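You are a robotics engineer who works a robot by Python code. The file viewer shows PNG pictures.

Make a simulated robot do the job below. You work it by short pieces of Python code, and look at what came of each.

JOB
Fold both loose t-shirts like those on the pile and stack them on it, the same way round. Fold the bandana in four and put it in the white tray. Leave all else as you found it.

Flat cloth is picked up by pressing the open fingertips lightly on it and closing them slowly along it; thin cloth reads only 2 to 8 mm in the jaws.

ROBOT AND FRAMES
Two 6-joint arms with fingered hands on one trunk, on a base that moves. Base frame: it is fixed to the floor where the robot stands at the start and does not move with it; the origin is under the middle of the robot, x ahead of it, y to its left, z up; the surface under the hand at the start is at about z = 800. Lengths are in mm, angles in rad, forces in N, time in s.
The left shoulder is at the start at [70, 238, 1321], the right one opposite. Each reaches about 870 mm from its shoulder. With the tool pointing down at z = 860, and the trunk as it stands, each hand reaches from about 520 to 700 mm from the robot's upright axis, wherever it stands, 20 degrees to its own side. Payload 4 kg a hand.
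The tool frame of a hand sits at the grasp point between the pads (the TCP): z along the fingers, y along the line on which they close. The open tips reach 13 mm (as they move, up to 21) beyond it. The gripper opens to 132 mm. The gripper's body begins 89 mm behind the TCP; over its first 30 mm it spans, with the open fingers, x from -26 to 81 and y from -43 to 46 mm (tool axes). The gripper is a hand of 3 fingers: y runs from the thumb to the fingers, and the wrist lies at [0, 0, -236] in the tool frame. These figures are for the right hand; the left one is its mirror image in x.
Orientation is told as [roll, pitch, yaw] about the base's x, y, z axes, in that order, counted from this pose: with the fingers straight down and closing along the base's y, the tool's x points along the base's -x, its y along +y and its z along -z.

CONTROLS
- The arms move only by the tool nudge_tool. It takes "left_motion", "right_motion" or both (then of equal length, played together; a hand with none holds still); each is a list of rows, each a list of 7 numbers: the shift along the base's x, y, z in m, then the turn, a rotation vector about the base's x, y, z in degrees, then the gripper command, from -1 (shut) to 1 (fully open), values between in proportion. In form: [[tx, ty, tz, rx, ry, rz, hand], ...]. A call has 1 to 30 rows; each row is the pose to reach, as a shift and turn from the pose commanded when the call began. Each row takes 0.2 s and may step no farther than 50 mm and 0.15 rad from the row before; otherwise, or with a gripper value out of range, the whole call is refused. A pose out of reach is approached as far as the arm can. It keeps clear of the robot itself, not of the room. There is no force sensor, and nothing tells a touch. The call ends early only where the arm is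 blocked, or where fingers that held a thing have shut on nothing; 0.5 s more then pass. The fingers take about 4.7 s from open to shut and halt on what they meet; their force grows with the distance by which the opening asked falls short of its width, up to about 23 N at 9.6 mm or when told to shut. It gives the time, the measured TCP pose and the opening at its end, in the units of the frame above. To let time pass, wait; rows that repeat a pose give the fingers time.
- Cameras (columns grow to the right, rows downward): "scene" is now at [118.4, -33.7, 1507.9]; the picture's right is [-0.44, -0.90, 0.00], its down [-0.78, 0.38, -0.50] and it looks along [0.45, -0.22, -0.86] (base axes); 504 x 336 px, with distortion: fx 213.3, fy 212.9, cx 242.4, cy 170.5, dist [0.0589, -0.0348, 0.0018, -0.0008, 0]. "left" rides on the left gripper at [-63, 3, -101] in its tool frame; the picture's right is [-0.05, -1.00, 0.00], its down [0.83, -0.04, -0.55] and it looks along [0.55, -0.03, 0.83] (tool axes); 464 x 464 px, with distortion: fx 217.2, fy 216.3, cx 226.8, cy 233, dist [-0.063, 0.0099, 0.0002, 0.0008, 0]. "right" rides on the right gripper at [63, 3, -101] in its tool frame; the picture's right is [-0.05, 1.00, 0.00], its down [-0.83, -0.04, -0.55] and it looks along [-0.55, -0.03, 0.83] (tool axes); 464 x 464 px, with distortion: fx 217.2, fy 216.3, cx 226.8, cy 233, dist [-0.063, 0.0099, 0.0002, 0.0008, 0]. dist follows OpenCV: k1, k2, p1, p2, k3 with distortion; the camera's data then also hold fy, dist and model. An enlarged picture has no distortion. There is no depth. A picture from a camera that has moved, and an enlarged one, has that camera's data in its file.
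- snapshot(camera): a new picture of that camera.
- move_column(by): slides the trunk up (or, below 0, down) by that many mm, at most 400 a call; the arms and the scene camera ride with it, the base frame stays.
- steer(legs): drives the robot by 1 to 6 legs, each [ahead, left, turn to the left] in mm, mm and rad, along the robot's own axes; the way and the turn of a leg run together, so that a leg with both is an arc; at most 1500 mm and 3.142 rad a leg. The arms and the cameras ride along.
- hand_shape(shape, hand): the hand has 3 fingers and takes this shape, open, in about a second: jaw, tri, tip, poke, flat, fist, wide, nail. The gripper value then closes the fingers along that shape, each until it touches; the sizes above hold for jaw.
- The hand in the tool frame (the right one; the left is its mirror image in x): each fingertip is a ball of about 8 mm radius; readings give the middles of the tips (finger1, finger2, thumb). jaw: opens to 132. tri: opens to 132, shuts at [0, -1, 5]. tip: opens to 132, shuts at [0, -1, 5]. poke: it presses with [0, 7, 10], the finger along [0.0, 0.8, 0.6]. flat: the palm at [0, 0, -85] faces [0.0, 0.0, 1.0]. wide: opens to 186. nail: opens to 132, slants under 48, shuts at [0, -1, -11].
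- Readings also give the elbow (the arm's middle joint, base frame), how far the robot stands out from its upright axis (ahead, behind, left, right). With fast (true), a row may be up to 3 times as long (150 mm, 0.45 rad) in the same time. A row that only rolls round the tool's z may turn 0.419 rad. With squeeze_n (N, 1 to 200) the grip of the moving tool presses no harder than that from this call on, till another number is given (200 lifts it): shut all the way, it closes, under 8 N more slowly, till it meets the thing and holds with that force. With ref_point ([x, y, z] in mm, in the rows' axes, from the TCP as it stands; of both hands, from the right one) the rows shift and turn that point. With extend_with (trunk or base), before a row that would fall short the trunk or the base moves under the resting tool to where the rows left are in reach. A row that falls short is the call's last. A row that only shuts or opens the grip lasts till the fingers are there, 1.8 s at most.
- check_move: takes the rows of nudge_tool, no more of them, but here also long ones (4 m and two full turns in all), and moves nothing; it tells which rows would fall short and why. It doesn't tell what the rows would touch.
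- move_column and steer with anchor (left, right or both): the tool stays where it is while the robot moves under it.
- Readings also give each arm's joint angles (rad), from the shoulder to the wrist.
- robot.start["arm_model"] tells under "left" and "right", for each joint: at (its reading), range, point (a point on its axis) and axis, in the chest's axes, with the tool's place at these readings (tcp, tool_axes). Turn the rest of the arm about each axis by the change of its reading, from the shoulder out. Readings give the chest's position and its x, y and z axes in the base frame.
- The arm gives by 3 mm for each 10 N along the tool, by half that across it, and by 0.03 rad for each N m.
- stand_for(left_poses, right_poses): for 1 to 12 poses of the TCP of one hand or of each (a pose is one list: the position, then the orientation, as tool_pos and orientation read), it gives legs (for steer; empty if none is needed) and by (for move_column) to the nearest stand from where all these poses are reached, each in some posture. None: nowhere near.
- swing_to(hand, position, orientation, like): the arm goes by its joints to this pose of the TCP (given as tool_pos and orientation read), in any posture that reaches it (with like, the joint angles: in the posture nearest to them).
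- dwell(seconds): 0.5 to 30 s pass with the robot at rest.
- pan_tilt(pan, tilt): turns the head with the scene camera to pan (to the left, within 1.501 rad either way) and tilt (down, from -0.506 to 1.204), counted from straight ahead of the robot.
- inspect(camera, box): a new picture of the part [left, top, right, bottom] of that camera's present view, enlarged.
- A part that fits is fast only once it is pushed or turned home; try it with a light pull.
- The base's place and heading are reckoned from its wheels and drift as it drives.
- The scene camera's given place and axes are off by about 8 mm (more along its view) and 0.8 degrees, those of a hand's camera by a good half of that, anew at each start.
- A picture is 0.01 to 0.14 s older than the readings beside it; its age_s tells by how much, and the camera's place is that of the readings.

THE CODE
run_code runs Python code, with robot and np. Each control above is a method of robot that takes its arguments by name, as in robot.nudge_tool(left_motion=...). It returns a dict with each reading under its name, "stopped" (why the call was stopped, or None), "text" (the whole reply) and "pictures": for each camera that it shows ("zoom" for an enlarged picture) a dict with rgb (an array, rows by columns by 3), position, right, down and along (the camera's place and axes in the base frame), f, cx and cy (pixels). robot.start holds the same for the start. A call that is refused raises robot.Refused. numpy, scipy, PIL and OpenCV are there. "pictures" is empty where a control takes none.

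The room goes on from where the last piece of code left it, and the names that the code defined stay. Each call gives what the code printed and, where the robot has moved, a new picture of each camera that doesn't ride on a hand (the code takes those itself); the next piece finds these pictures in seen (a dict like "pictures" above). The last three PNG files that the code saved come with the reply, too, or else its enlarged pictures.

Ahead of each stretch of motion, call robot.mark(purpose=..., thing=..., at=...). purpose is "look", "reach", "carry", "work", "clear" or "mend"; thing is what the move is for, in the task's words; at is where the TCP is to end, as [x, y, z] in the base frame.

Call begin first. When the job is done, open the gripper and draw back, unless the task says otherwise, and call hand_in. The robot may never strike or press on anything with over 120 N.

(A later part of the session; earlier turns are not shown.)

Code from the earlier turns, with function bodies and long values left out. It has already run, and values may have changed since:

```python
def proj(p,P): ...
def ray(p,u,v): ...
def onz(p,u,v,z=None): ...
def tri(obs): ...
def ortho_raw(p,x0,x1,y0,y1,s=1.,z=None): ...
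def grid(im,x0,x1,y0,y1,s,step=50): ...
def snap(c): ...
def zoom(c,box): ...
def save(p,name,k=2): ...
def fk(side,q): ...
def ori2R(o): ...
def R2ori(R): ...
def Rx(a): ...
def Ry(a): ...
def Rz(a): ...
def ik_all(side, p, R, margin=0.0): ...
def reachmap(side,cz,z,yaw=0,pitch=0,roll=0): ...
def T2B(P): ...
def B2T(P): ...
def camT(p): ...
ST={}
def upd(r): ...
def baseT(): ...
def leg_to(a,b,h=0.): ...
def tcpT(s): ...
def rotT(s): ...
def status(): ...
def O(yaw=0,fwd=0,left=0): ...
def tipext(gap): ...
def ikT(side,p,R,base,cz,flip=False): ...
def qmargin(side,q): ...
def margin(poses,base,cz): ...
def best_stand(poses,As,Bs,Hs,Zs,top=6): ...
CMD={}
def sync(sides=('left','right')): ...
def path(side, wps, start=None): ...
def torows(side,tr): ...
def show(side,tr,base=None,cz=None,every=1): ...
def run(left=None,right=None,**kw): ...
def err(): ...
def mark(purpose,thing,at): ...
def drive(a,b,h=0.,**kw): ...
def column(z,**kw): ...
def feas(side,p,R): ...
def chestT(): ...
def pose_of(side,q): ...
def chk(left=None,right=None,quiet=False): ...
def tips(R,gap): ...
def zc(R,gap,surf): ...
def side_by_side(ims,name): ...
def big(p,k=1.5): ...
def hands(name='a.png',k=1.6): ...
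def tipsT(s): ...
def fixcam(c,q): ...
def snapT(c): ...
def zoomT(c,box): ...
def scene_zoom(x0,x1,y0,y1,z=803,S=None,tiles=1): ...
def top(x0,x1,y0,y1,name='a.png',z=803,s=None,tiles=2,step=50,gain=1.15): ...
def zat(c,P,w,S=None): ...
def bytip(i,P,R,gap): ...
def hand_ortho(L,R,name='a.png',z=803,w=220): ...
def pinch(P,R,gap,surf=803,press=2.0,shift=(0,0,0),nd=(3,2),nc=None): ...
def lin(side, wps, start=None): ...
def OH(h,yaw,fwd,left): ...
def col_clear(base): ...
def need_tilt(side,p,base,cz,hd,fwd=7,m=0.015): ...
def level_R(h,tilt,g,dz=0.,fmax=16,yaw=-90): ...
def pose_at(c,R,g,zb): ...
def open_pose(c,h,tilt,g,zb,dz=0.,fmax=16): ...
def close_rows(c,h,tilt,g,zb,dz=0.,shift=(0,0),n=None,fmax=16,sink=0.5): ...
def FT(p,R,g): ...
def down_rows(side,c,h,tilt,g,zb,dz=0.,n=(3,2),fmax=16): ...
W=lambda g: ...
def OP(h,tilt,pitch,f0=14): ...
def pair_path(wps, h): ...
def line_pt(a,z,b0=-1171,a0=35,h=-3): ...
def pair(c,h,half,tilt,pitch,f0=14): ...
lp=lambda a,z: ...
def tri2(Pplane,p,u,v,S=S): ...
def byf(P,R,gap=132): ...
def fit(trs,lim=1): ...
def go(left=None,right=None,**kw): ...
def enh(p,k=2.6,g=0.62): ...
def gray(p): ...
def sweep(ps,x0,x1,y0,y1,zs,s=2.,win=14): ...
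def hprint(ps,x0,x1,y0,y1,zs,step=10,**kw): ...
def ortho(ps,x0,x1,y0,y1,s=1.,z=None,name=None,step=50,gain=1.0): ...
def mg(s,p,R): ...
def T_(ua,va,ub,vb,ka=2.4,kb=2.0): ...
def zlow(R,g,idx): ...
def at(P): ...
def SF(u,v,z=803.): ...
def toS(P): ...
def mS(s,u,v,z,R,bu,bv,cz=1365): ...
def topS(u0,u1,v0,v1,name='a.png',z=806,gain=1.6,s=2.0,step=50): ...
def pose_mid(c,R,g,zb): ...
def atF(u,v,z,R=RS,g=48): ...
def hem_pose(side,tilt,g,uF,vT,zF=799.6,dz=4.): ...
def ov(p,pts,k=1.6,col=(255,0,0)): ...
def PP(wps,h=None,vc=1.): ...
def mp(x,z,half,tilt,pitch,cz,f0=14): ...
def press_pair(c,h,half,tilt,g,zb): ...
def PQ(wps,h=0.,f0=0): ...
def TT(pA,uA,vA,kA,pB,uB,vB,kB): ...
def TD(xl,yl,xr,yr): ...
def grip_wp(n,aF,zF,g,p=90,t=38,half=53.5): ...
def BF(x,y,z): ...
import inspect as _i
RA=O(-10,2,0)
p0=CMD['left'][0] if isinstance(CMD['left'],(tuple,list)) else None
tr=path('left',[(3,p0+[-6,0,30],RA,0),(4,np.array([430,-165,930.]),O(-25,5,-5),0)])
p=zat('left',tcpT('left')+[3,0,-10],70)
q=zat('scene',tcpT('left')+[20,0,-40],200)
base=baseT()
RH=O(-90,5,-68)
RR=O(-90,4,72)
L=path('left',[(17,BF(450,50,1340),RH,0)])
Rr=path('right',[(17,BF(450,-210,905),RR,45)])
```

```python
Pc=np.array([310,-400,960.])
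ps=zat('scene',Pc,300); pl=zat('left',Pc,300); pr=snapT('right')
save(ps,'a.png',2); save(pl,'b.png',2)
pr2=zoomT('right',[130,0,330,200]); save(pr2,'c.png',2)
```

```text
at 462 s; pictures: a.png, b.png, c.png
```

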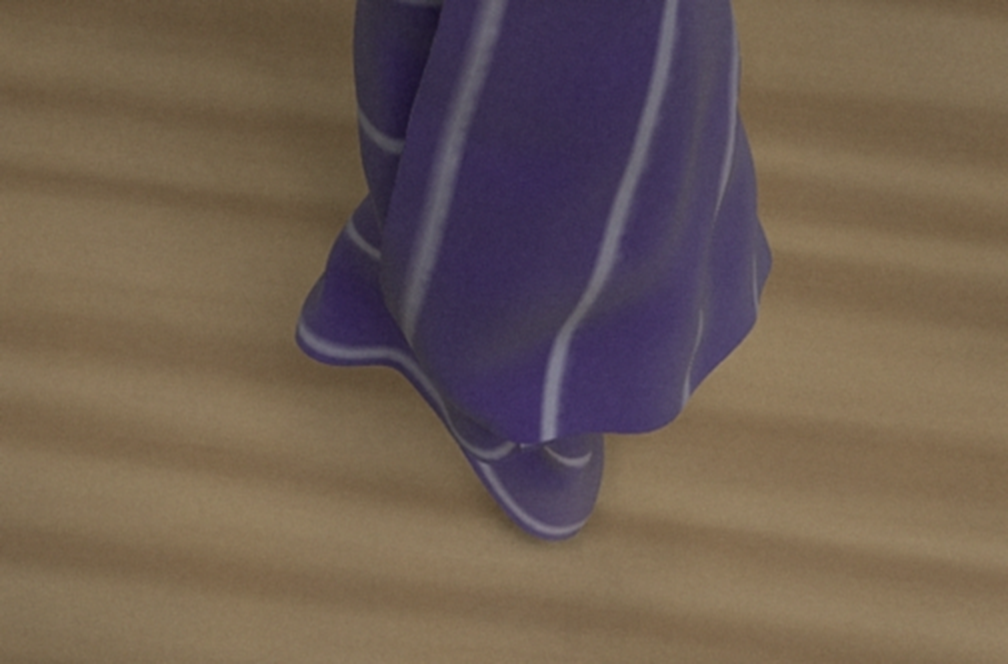

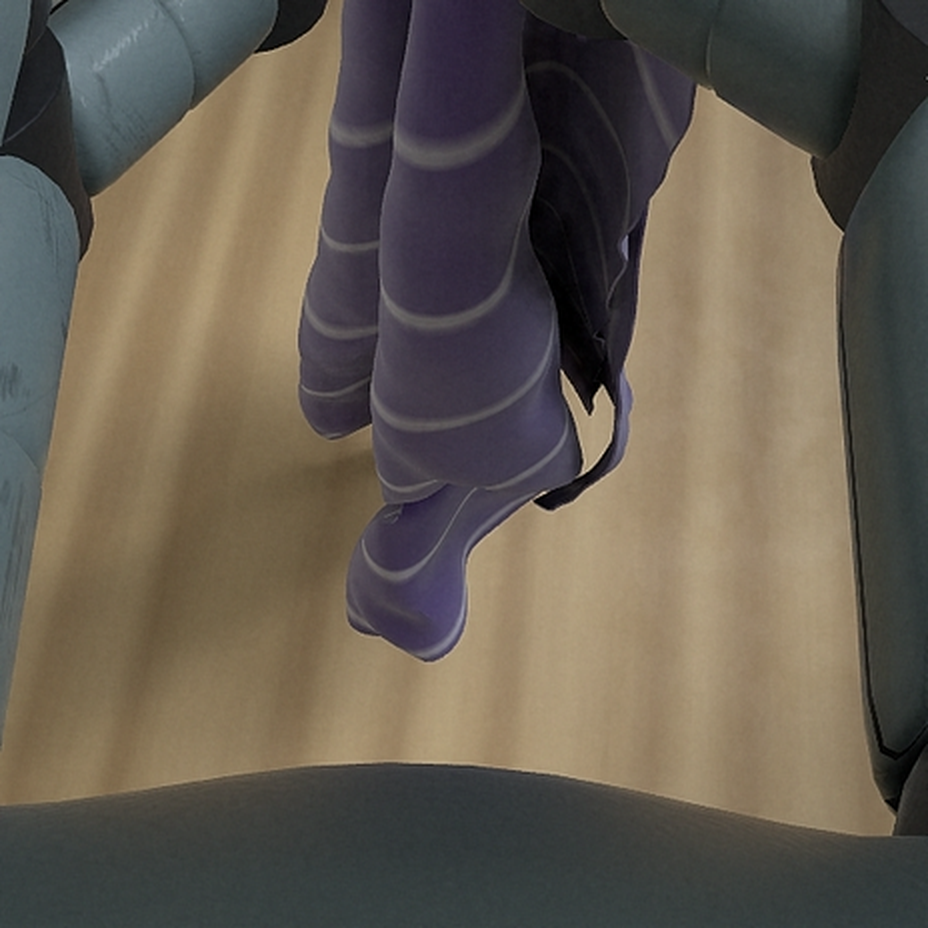

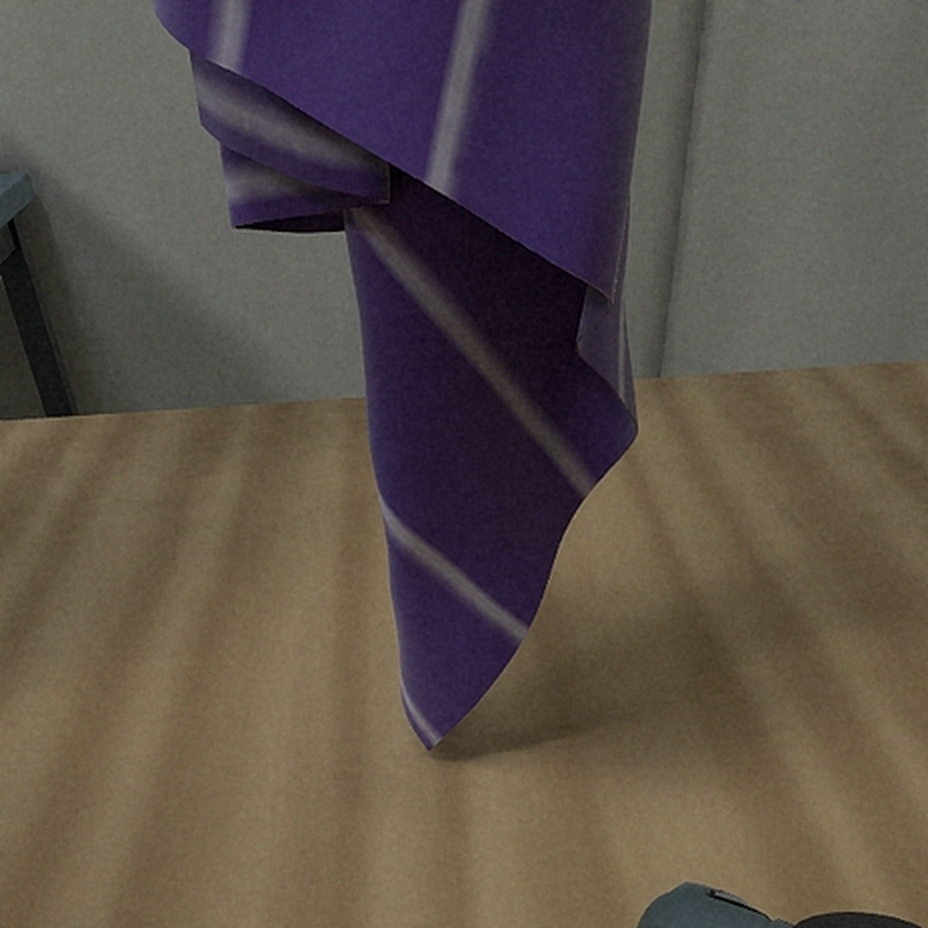

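```python
print(TT(ps,548,440,2,pr2,222,68,2))
print(TT(ps,685,400,2,pr2,440,192,2))
print(TT(ps,685,400,2,pr2,222,68,2))
print(TT(ps,755,305,2,pr2,440,192,2))
print(TT(ps,410,338,2,pl,552,508,2))
print(TT(ps,548,440,2,pl,625,430,2))
print('bottom',onz(pr2,432/2,750/2,802))
Pc=np.array([270,-375,960.])
ps2=zat('scene',Pc,140); pl2=zat('left',Pc,140)
save(ps2,'a.png',2); save(pl2,'b.png',2)
pr3=zoomT('right',[140,0,240,100]); save(pr3,'c.png',2)
```

```text
(array([ 274.1, -418.2,  972. ]), array([7.4, 9.9]))
(array([ 312. , -457.5,  950.9]), array([22.3, 33.3]))
(array([ 282.4, -456.8,  977.1]), array([2.3, 3.5]))
(array([ 324.3, -475.6,  960.4]), array([3. , 4.9]))
(array([ 281.5, -378.4, 1003.6]), array([0.4, 0.4]))
(array([ 260.8, -412.8,  983.9]), array([12.4, 11.5]))
bottom [ 318.1035272  -426.07255519  802.        ]
at 462 s; pictures: a.png, b.png, c.png
```

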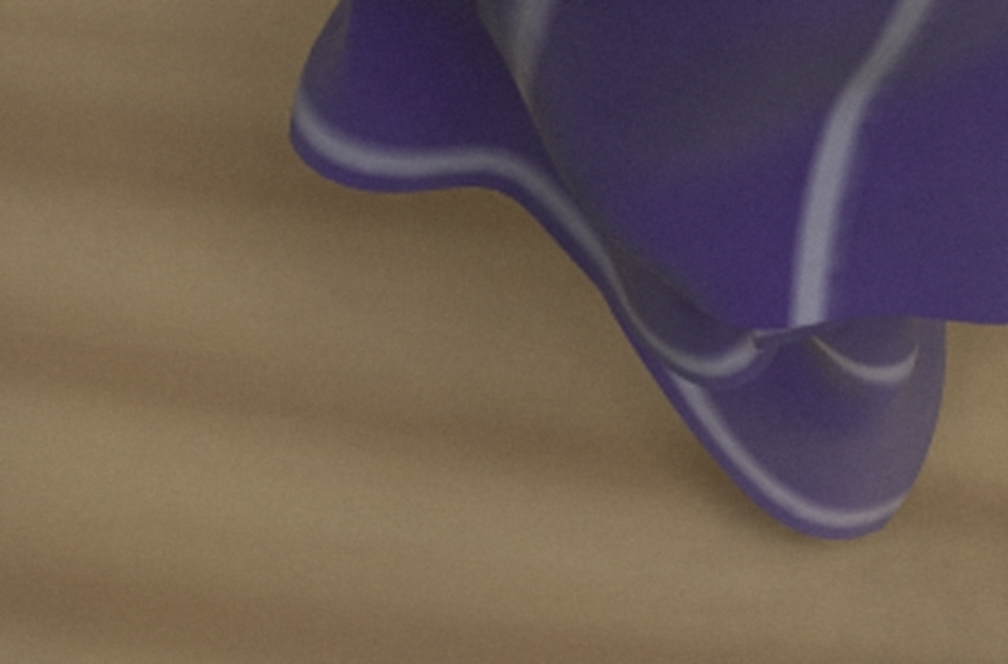

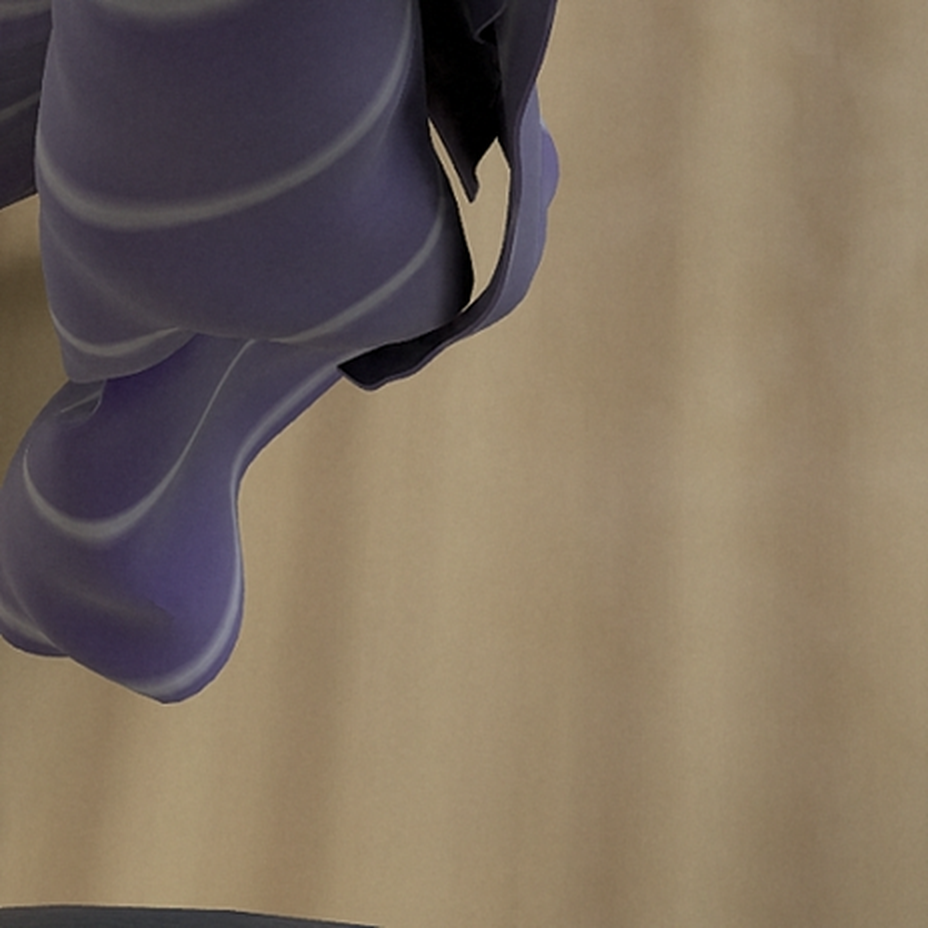

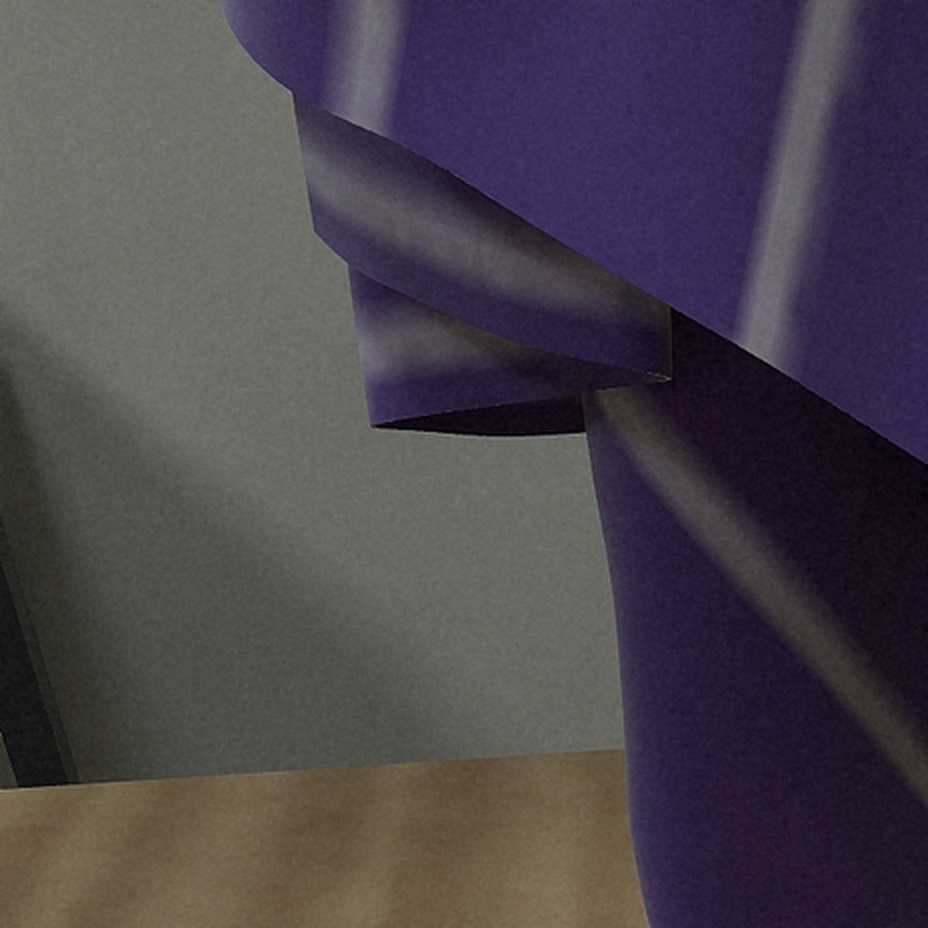

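```python
print('D',TT(pl2,472,200,2,pr3,670,380,2))
print('D?',TT(ps2,758,345,2,pr3,670,380,2))
print('pleat',TT(ps2,700,385,2,pr3,318,232,2))
print('pleat2',TT(ps2,850,538,2,pr3,372,428,2))
print('pleat2',TT(pl2,175,700,2,pr3,372,428,2))
print('pleat2',TT(pl2,175,700,2,ps2,850,538,2))
print('P3',TT(ps,685,400,2,pr3,362,118,2))
for nm,p_ in [('r',pr3),('l',pl2),('s',ps2)]: print(nm,np.round(p_['position'],0))
pl3=zat('left',[310,-420,950],260)
from PIL import Image
im=Image.fromarray(np.clip((pl3['rgb']/255.)**0.55*255,0,255).astype(np.uint8)).resize((928,928),Image.LANCZOS); im.save('a.png')
im=Image.fromarray(np.clip((pr2['rgb']/255.)**0.55*255,0,255).astype(np.uint8)).resize((928,928),Image.LANCZOS); im.save('b.png')
```

```text
D (array([ 291.9, -414.8,  951. ]), array([66. , 86.3]))
D? (array([ 299.5, -407.3,  941.2]), array([58.5, 65.6]))
pleat (array([ 267.4, -401.6,  962.2]), array([11.3, 12.4]))
pleat2 (array([ 264.3, -422.6,  942.8]), array([41.7, 45.9]))
pleat2 (array([ 289.3, -339.4,  935.5]), array([68.1, 66.7]))
pleat2 (array([ 320.3, -381. ,  765.8]), array([103.1, 108.9]))
P3 (array([ 283.1, -456.7,  977.3]), array([1.1, 3.3]))
r [ 305. -729.  995.]
l [ 300. -322. 1432.]
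s [ -14. -441. 1573.]
at 462 s; pictures: a.png, b.png
```

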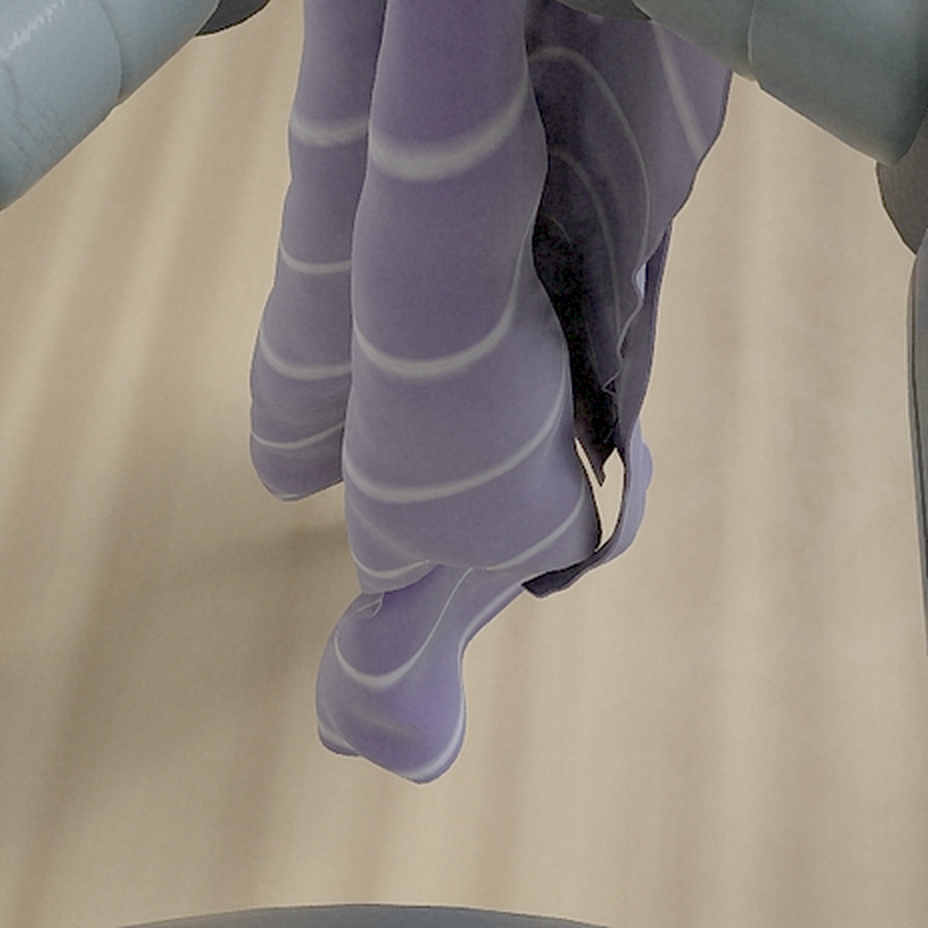

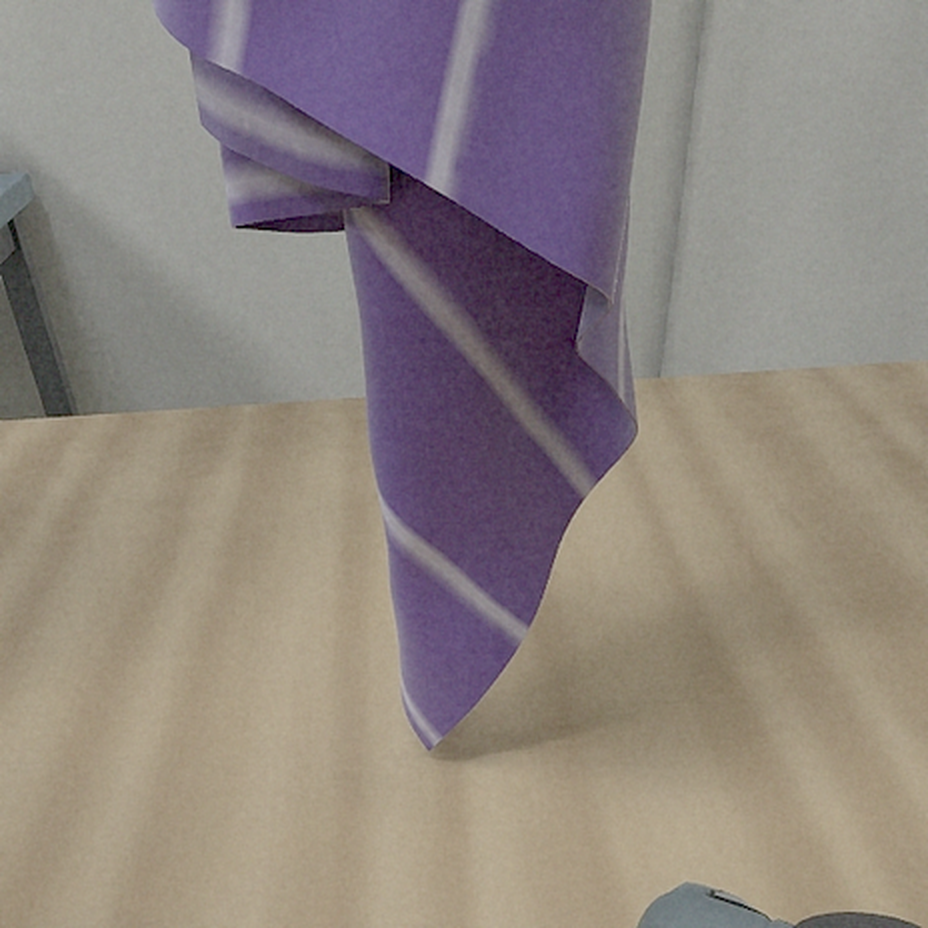

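```python
print(np.round(OH(30,-90,5,-68)[:,2],2),np.round(OH(0.5,-90,5,-68)[:,2],2))
def RZ(d):
    t=np.radians(d); return np.array([[np.cos(t),-np.sin(t),0],[np.sin(t),np.cos(t),0],[0,0,1]])
base=baseT()
for x in [450,500,550]:
  for y in [0,25,50]:
    for h in [25,35]:
        ml=qmargin('left',ikT('left',BF(x,y,1425),RZ(h)@O(-90,5,-72),base,1390))
        mr=qmargin('right',ikT('right',BF(x+15,y-20,915),RZ(-h)@O(-90,4,76),base,1390))
        print(x,y,h,round(ml,2),round(mr,2))
```

```text
[ 0.54 -0.76 -0.37] [ 0.1  -0.92 -0.37]
450 0 25 -0.22 0.12
450 0 35 -1.0 0.05
450 25 25 0.01 0.05
450 25 35 -0.3 -0.02
450 50 25 0.08 -0.01
450 50 35 -0.05 -0.09
500 0 25 -0.11 0.13
500 0 35 -0.35 0.06
500 25 25 0.05 0.07
500 25 35 -0.15 0.0
500 50 25 0.18 0.01
500 50 35 0.04 -0.06
550 0 25 -0.04 0.13
550 0 35 -0.21 0.08
550 25 25 0.08 0.08
550 25 35 -0.07 0.02
550 50 25 0.2 0.03
550 50 35 0.08 -0.03
at 462 s; pictures: none, as the robot has not moved
```

```python
pr_old=pr2
RH=O(-90,5,-71)
L=path('left',[(8,BF(450,50,1438),RH,0)])
RR=O(-90,4,76)
Rr=path('right',[(8,np.array([318,-505,918.]),RR,48)])
show('left',L,every=0); show('right',Rr,every=0)
mark('reach','bandana lowest corner',[318,-505,918])
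go(left=L,right=Rr); status()
import time; time.sleep(2)
pr4=zoomT('right',[110,20,370,280]); 
def gam(p,name,k=2,g=0.65):
    a=p['rgb']; Image.fromarray(np.clip((a/255.)**g*255,0,255).astype(np.uint8)).resize((int(a.shape[1]*k),int(a.shape[0]*k)),Image.LANCZOS).save(name)
gam(pr4,'b.png')
ps4=zat('scene',[318,-440,930],260); gam(ps4,'a.png')
pl4=zat('left',[318,-440,930],260); gam(pl4,'c.png')
```

```text
left min margin 0.205 at 0 of 8
right min margin 0.280 at 7 of 8
t 464.1 stopped None base [-1.40983e+02 -4.46442e+02  7.00000e-03] chest z 1390.2
  left [ 309.4 -393.9 1435.9] [  4.2 -71.  -89.1] gap 0.0 q [0.88, 0.19, 0.0, 2.07, 1.58, -1.79, 1.35]
  right [ 318.8 -504.8  916.7] [  4.6  76.1 -89.4] gap 46.4 q [0.11, 0.11, 0.0, 1.23, 1.46, -1.48, -0.24]
at 464 s; pictures: scene, b.png, a.png, c.png
```

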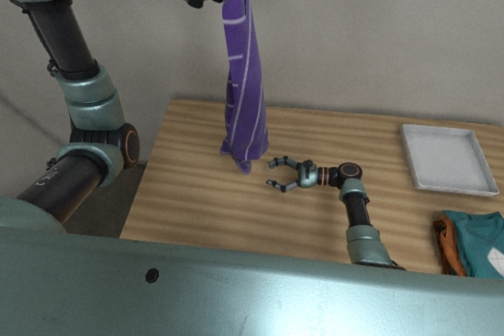

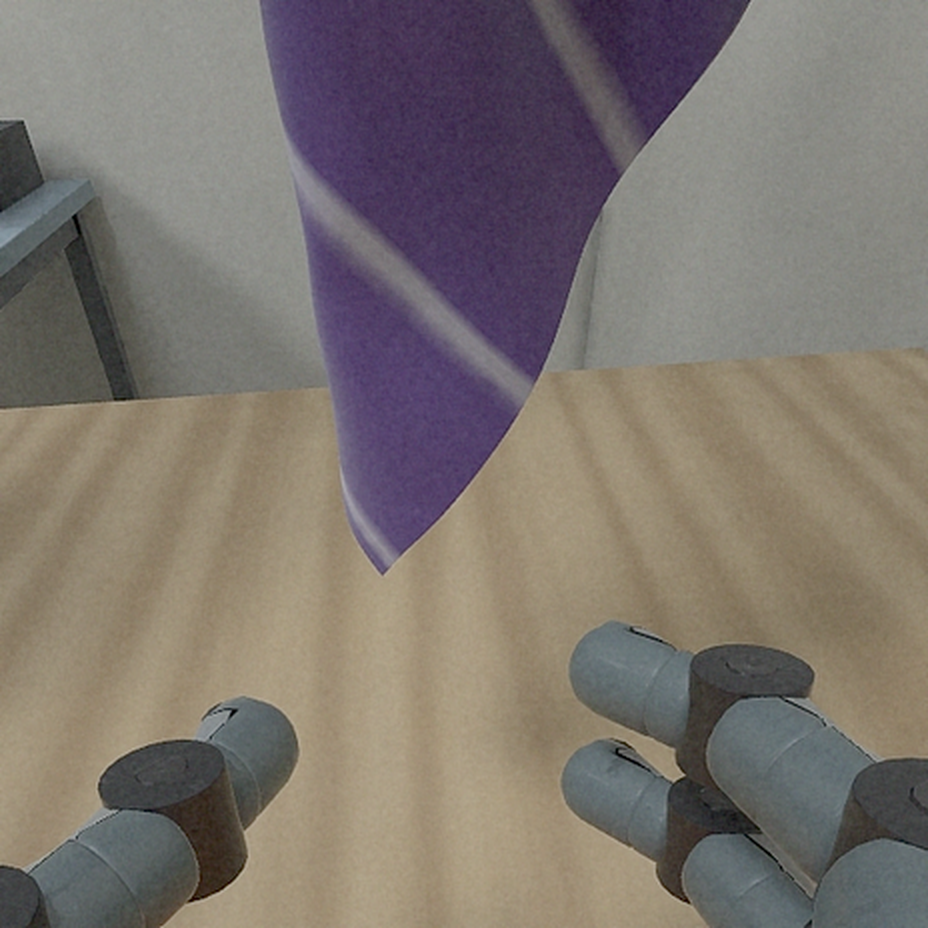

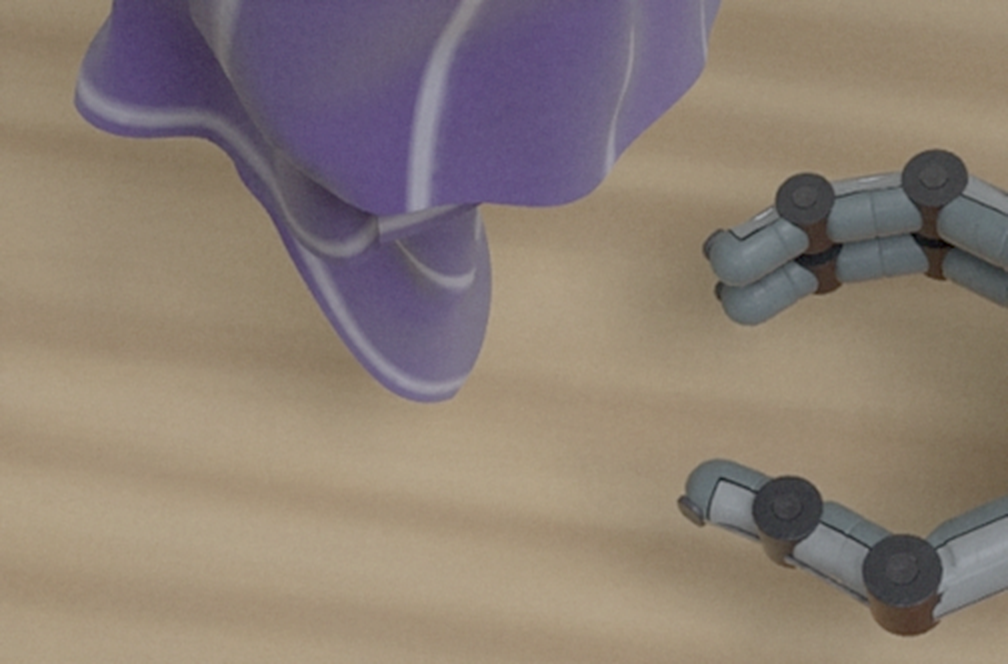

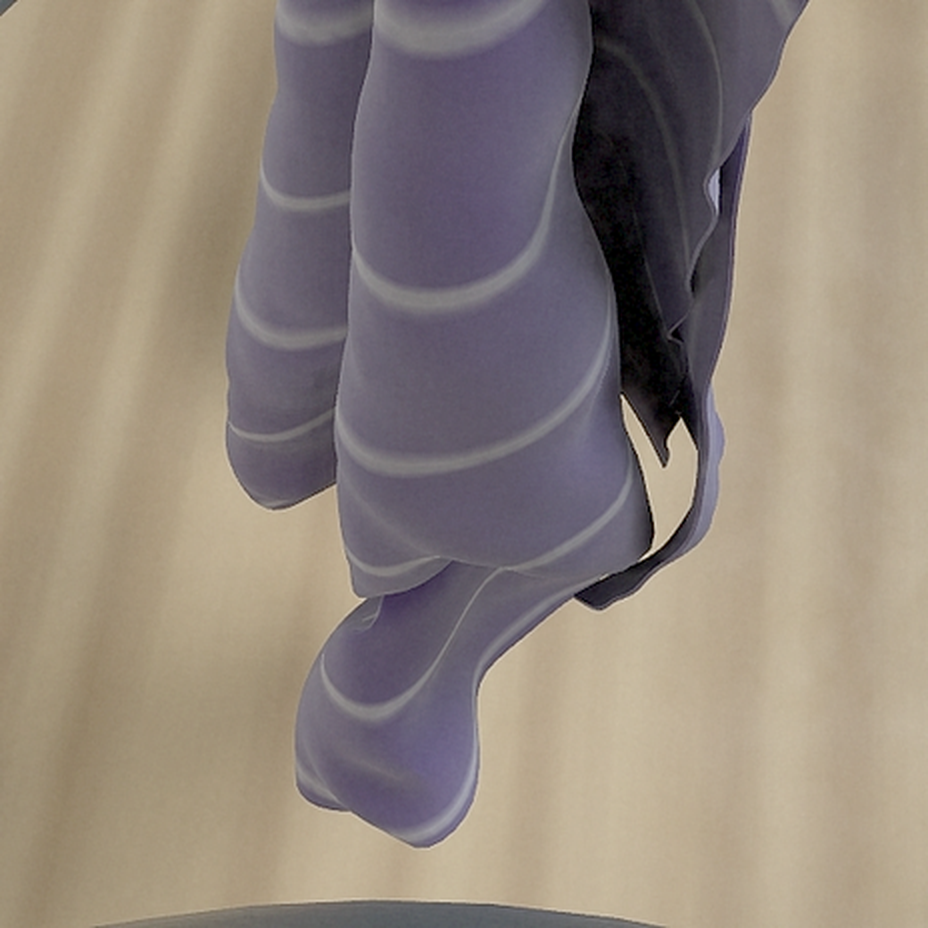

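```python
print('C',TT(ps4,455,399,2,pr4,384,574,2))
print('S1',TT(ps4,462,378,2,pr4,394,562,2))
print('S2',TT(ps4,474,272,2,pr4,528,392,2))
print('S3',TT(ps4,478,238,2,pr4,635,160,2))
print('S2 left',TT(ps4,435,285,2,pr4,295,165,2))
print('S1 left',TT(ps4,420,392,2,pr4,343,490,2))
# old view shifted by the left hand's motion
po=dict(pr_old); po['position']=np.array(pr_old['position'])+np.array([0,0,98.])
print('C mot',TT(po,432,750,2,pr4,384,574,2))
```

```text
C (array([ 313.1, -426.8,  900.7]), array([2.8, 2.9]))
S1 (array([ 316.4, -428.4,  905.3]), array([1.3, 1.4]))
S2 (array([ 339.4, -429.4,  940. ]), array([16.7, 21.9]))
S3 (array([ 343.1, -433.9,  972.8]), array([38.8, 65.4]))
S2 left (array([ 303.4, -421. ,  981.1]), array([1.5, 2.1]))
S1 left (array([ 304.9, -417.9,  919.3]), array([2.4, 2.6]))
C mot (array([ 313.4, -531.1,  967.4]), array([1. , 2.6]))
at 464 s; pictures: none, as the robot has not moved
```

```python
mark('reach','bandana lowest corner',[311,-421,921])
Rr=path('right',[(4,np.array([318,-421,921.]),RR,48),(9,np.array([311,-421,921.]),RR,0),(2,np.array([311,-421,921.]),RR,0)])
show('right',Rr,every=0)
go(right=Rr); status()
pr5=zat('right',tcpT('right')+[0,5,10],110); gam(pr5,'b.png')
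ps5=zat('scene',[312,-425,930],200); gam(ps5,'a.png')
```

```text
right min margin 0.099 at 12 of 15
t 468.7 stopped None base [-1.40983e+02 -4.46442e+02  7.00000e-03] chest z 1390.2
  left [ 308.9 -393.7 1436.9] [  4.2 -71.  -89.1] gap 0.0 q [0.88, 0.18, 0.0, 2.07, 1.59, -1.79, 1.35]
  right [ 311.8 -421.2  919.6] [  4.7  76.1 -89.3] gap 3.2 q [0.08, -0.07, 0.0, 1.27, 1.28, -1.42, -0.21]
at 469 s; pictures: scene, b.png, a.png
```

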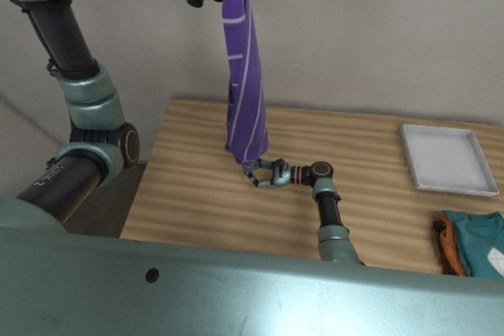

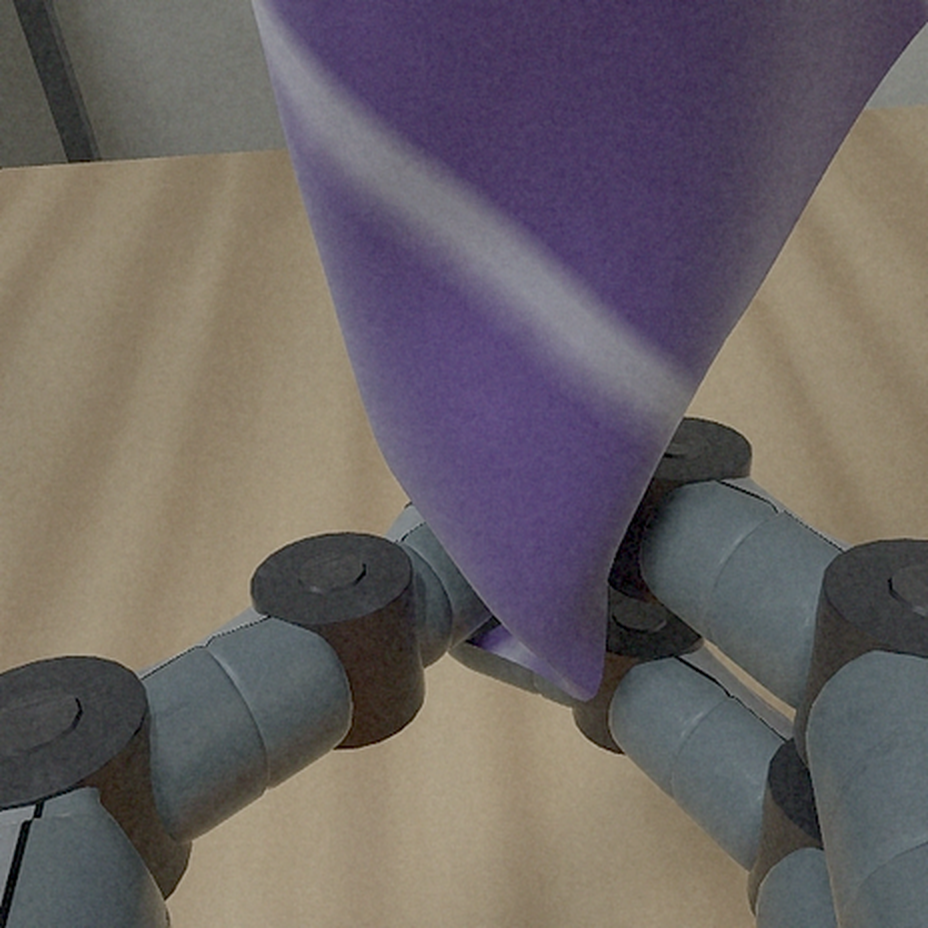

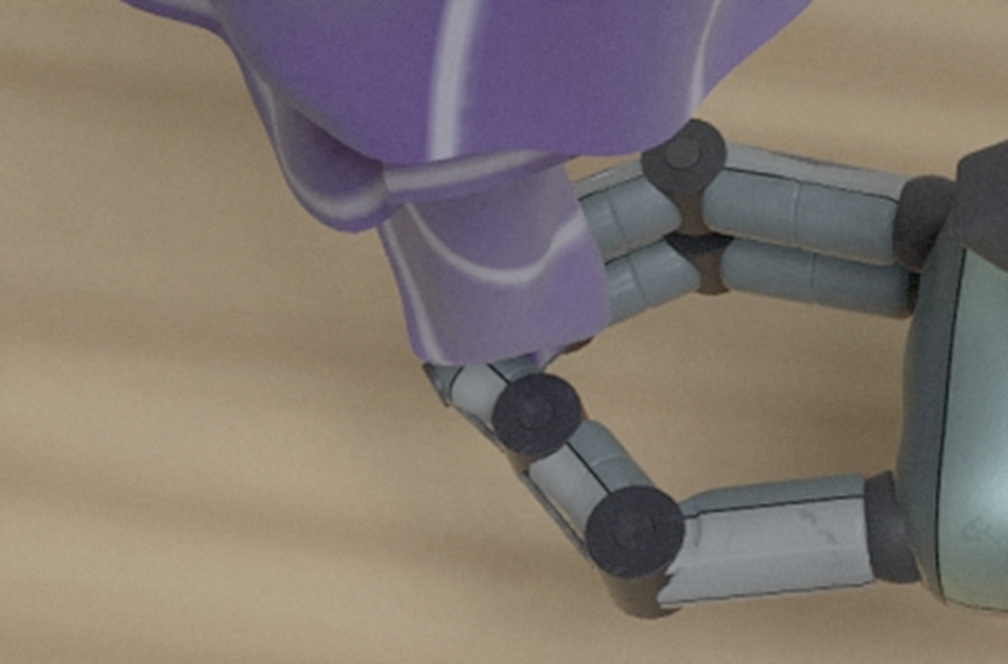

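```python
from scipy.spatial.transform import Rotation as Rot, Slerp
def sl(R0,R1,t): return Slerp([0,1],Rot.from_matrix([R0,R1]))([t]).as_matrix()[0]
pL0,RL0=CMD['left'][0].copy(),CMD['left'][1].copy(); pR0,RR0=CMD['right'][0].copy(),CMD['right'][1].copy()
c0=(pL0+pR0)/2; d0=pL0-pR0; L0=np.linalg.norm(d0); th0=np.arctan2(d0[1],d0[2])
c1=BF(450,70,1140); L1=500; th1=np.pi/2
RL1=O(-90,8,-42); RR1=O(-90,8,52)
N=14; wl=[];wr=[]
for i in range(1,N+1):
    t=i/N; s=t*t*(3-2*t)*0.5+t*0.5
    c_=c0+(c1-c0)*s; th=th0+(th1-th0)*s; Ln=L0+(L1-L0)*min(1,3*s)
    d=np.array([d0[0]*(1-s),Ln*np.sin(th),Ln*np.cos(th)])
    wl.append((1,c_+d/2,sl(RL0,RL1,s),0)); wr.append((1,c_-d/2,sl(RR0,RR1,s),0))
L=lin('left',wl); Rr=lin('right',wr)
show('left',L,every=0); show('right',Rr,every=0)
print(L0,np.round(L[-1][0]),np.round(Rr[-1][0]),len(L))
mark('work','bandana: stretch the diagonal',L[-1][0])
go(left=L,right=Rr); status()
time.sleep(1.5)
ps=zat('scene',c1-[0,0,120],700); gam(ps,'a.png'); hands('h.png')
```

```text
left min margin 0.221 at 0 of 14
right min margin 0.129 at 0 of 14
517.713536259655 [ 309. -123. 1140.] [ 309. -623. 1140.] 14
t 472.3 stopped None base [-1.40983e+02 -4.46442e+02  7.00000e-03] chest z 1390.2
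  left [ 309.2 -123.7 1138.6] [  7.9 -42.1 -89.9] gap 0.0 q [0.04, 1.21, 0.0, 1.87, 1.9, -1.36, 0.3]
  right [ 308.9 -623.  1139.3] [  7.9  52.2 -90. ] gap 0.0 q [0.13, 0.7, 0.0, 2.07, 1.57, -1.5, 0.61]
at 473 s; pictures: scene, a.png, h.png
```

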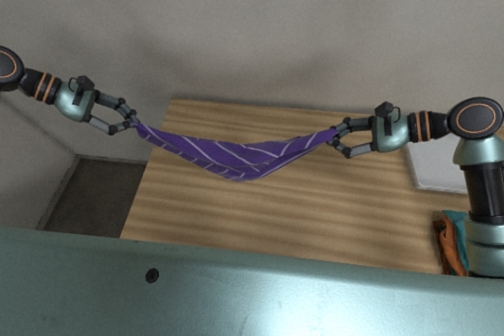

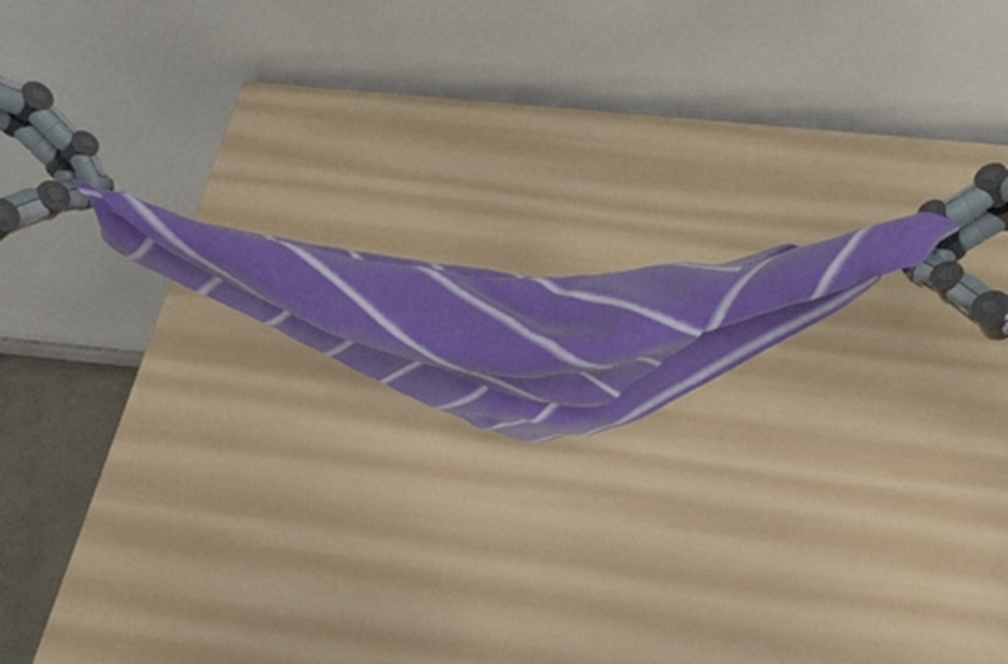

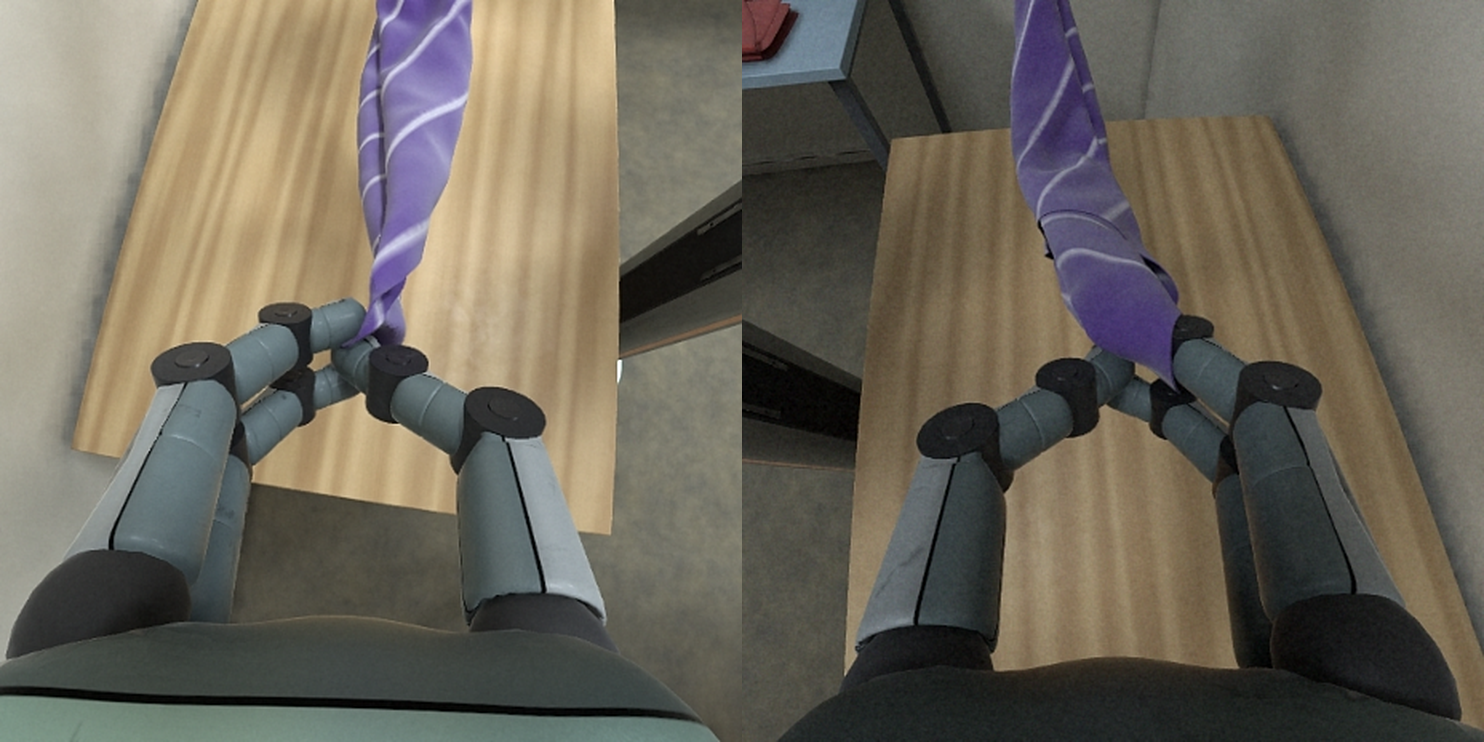

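```python
ps=zat('scene',[300,-410,1000],280); gam(ps,'a.png')
pl=zoomT('left',[150,0,350,200]); gam(pl,'b.png')
pr=zoomT('right',[120,20,320,220]); gam(pr,'c.png')
```

```text
at 473 s; pictures: a.png, b.png, c.png
```

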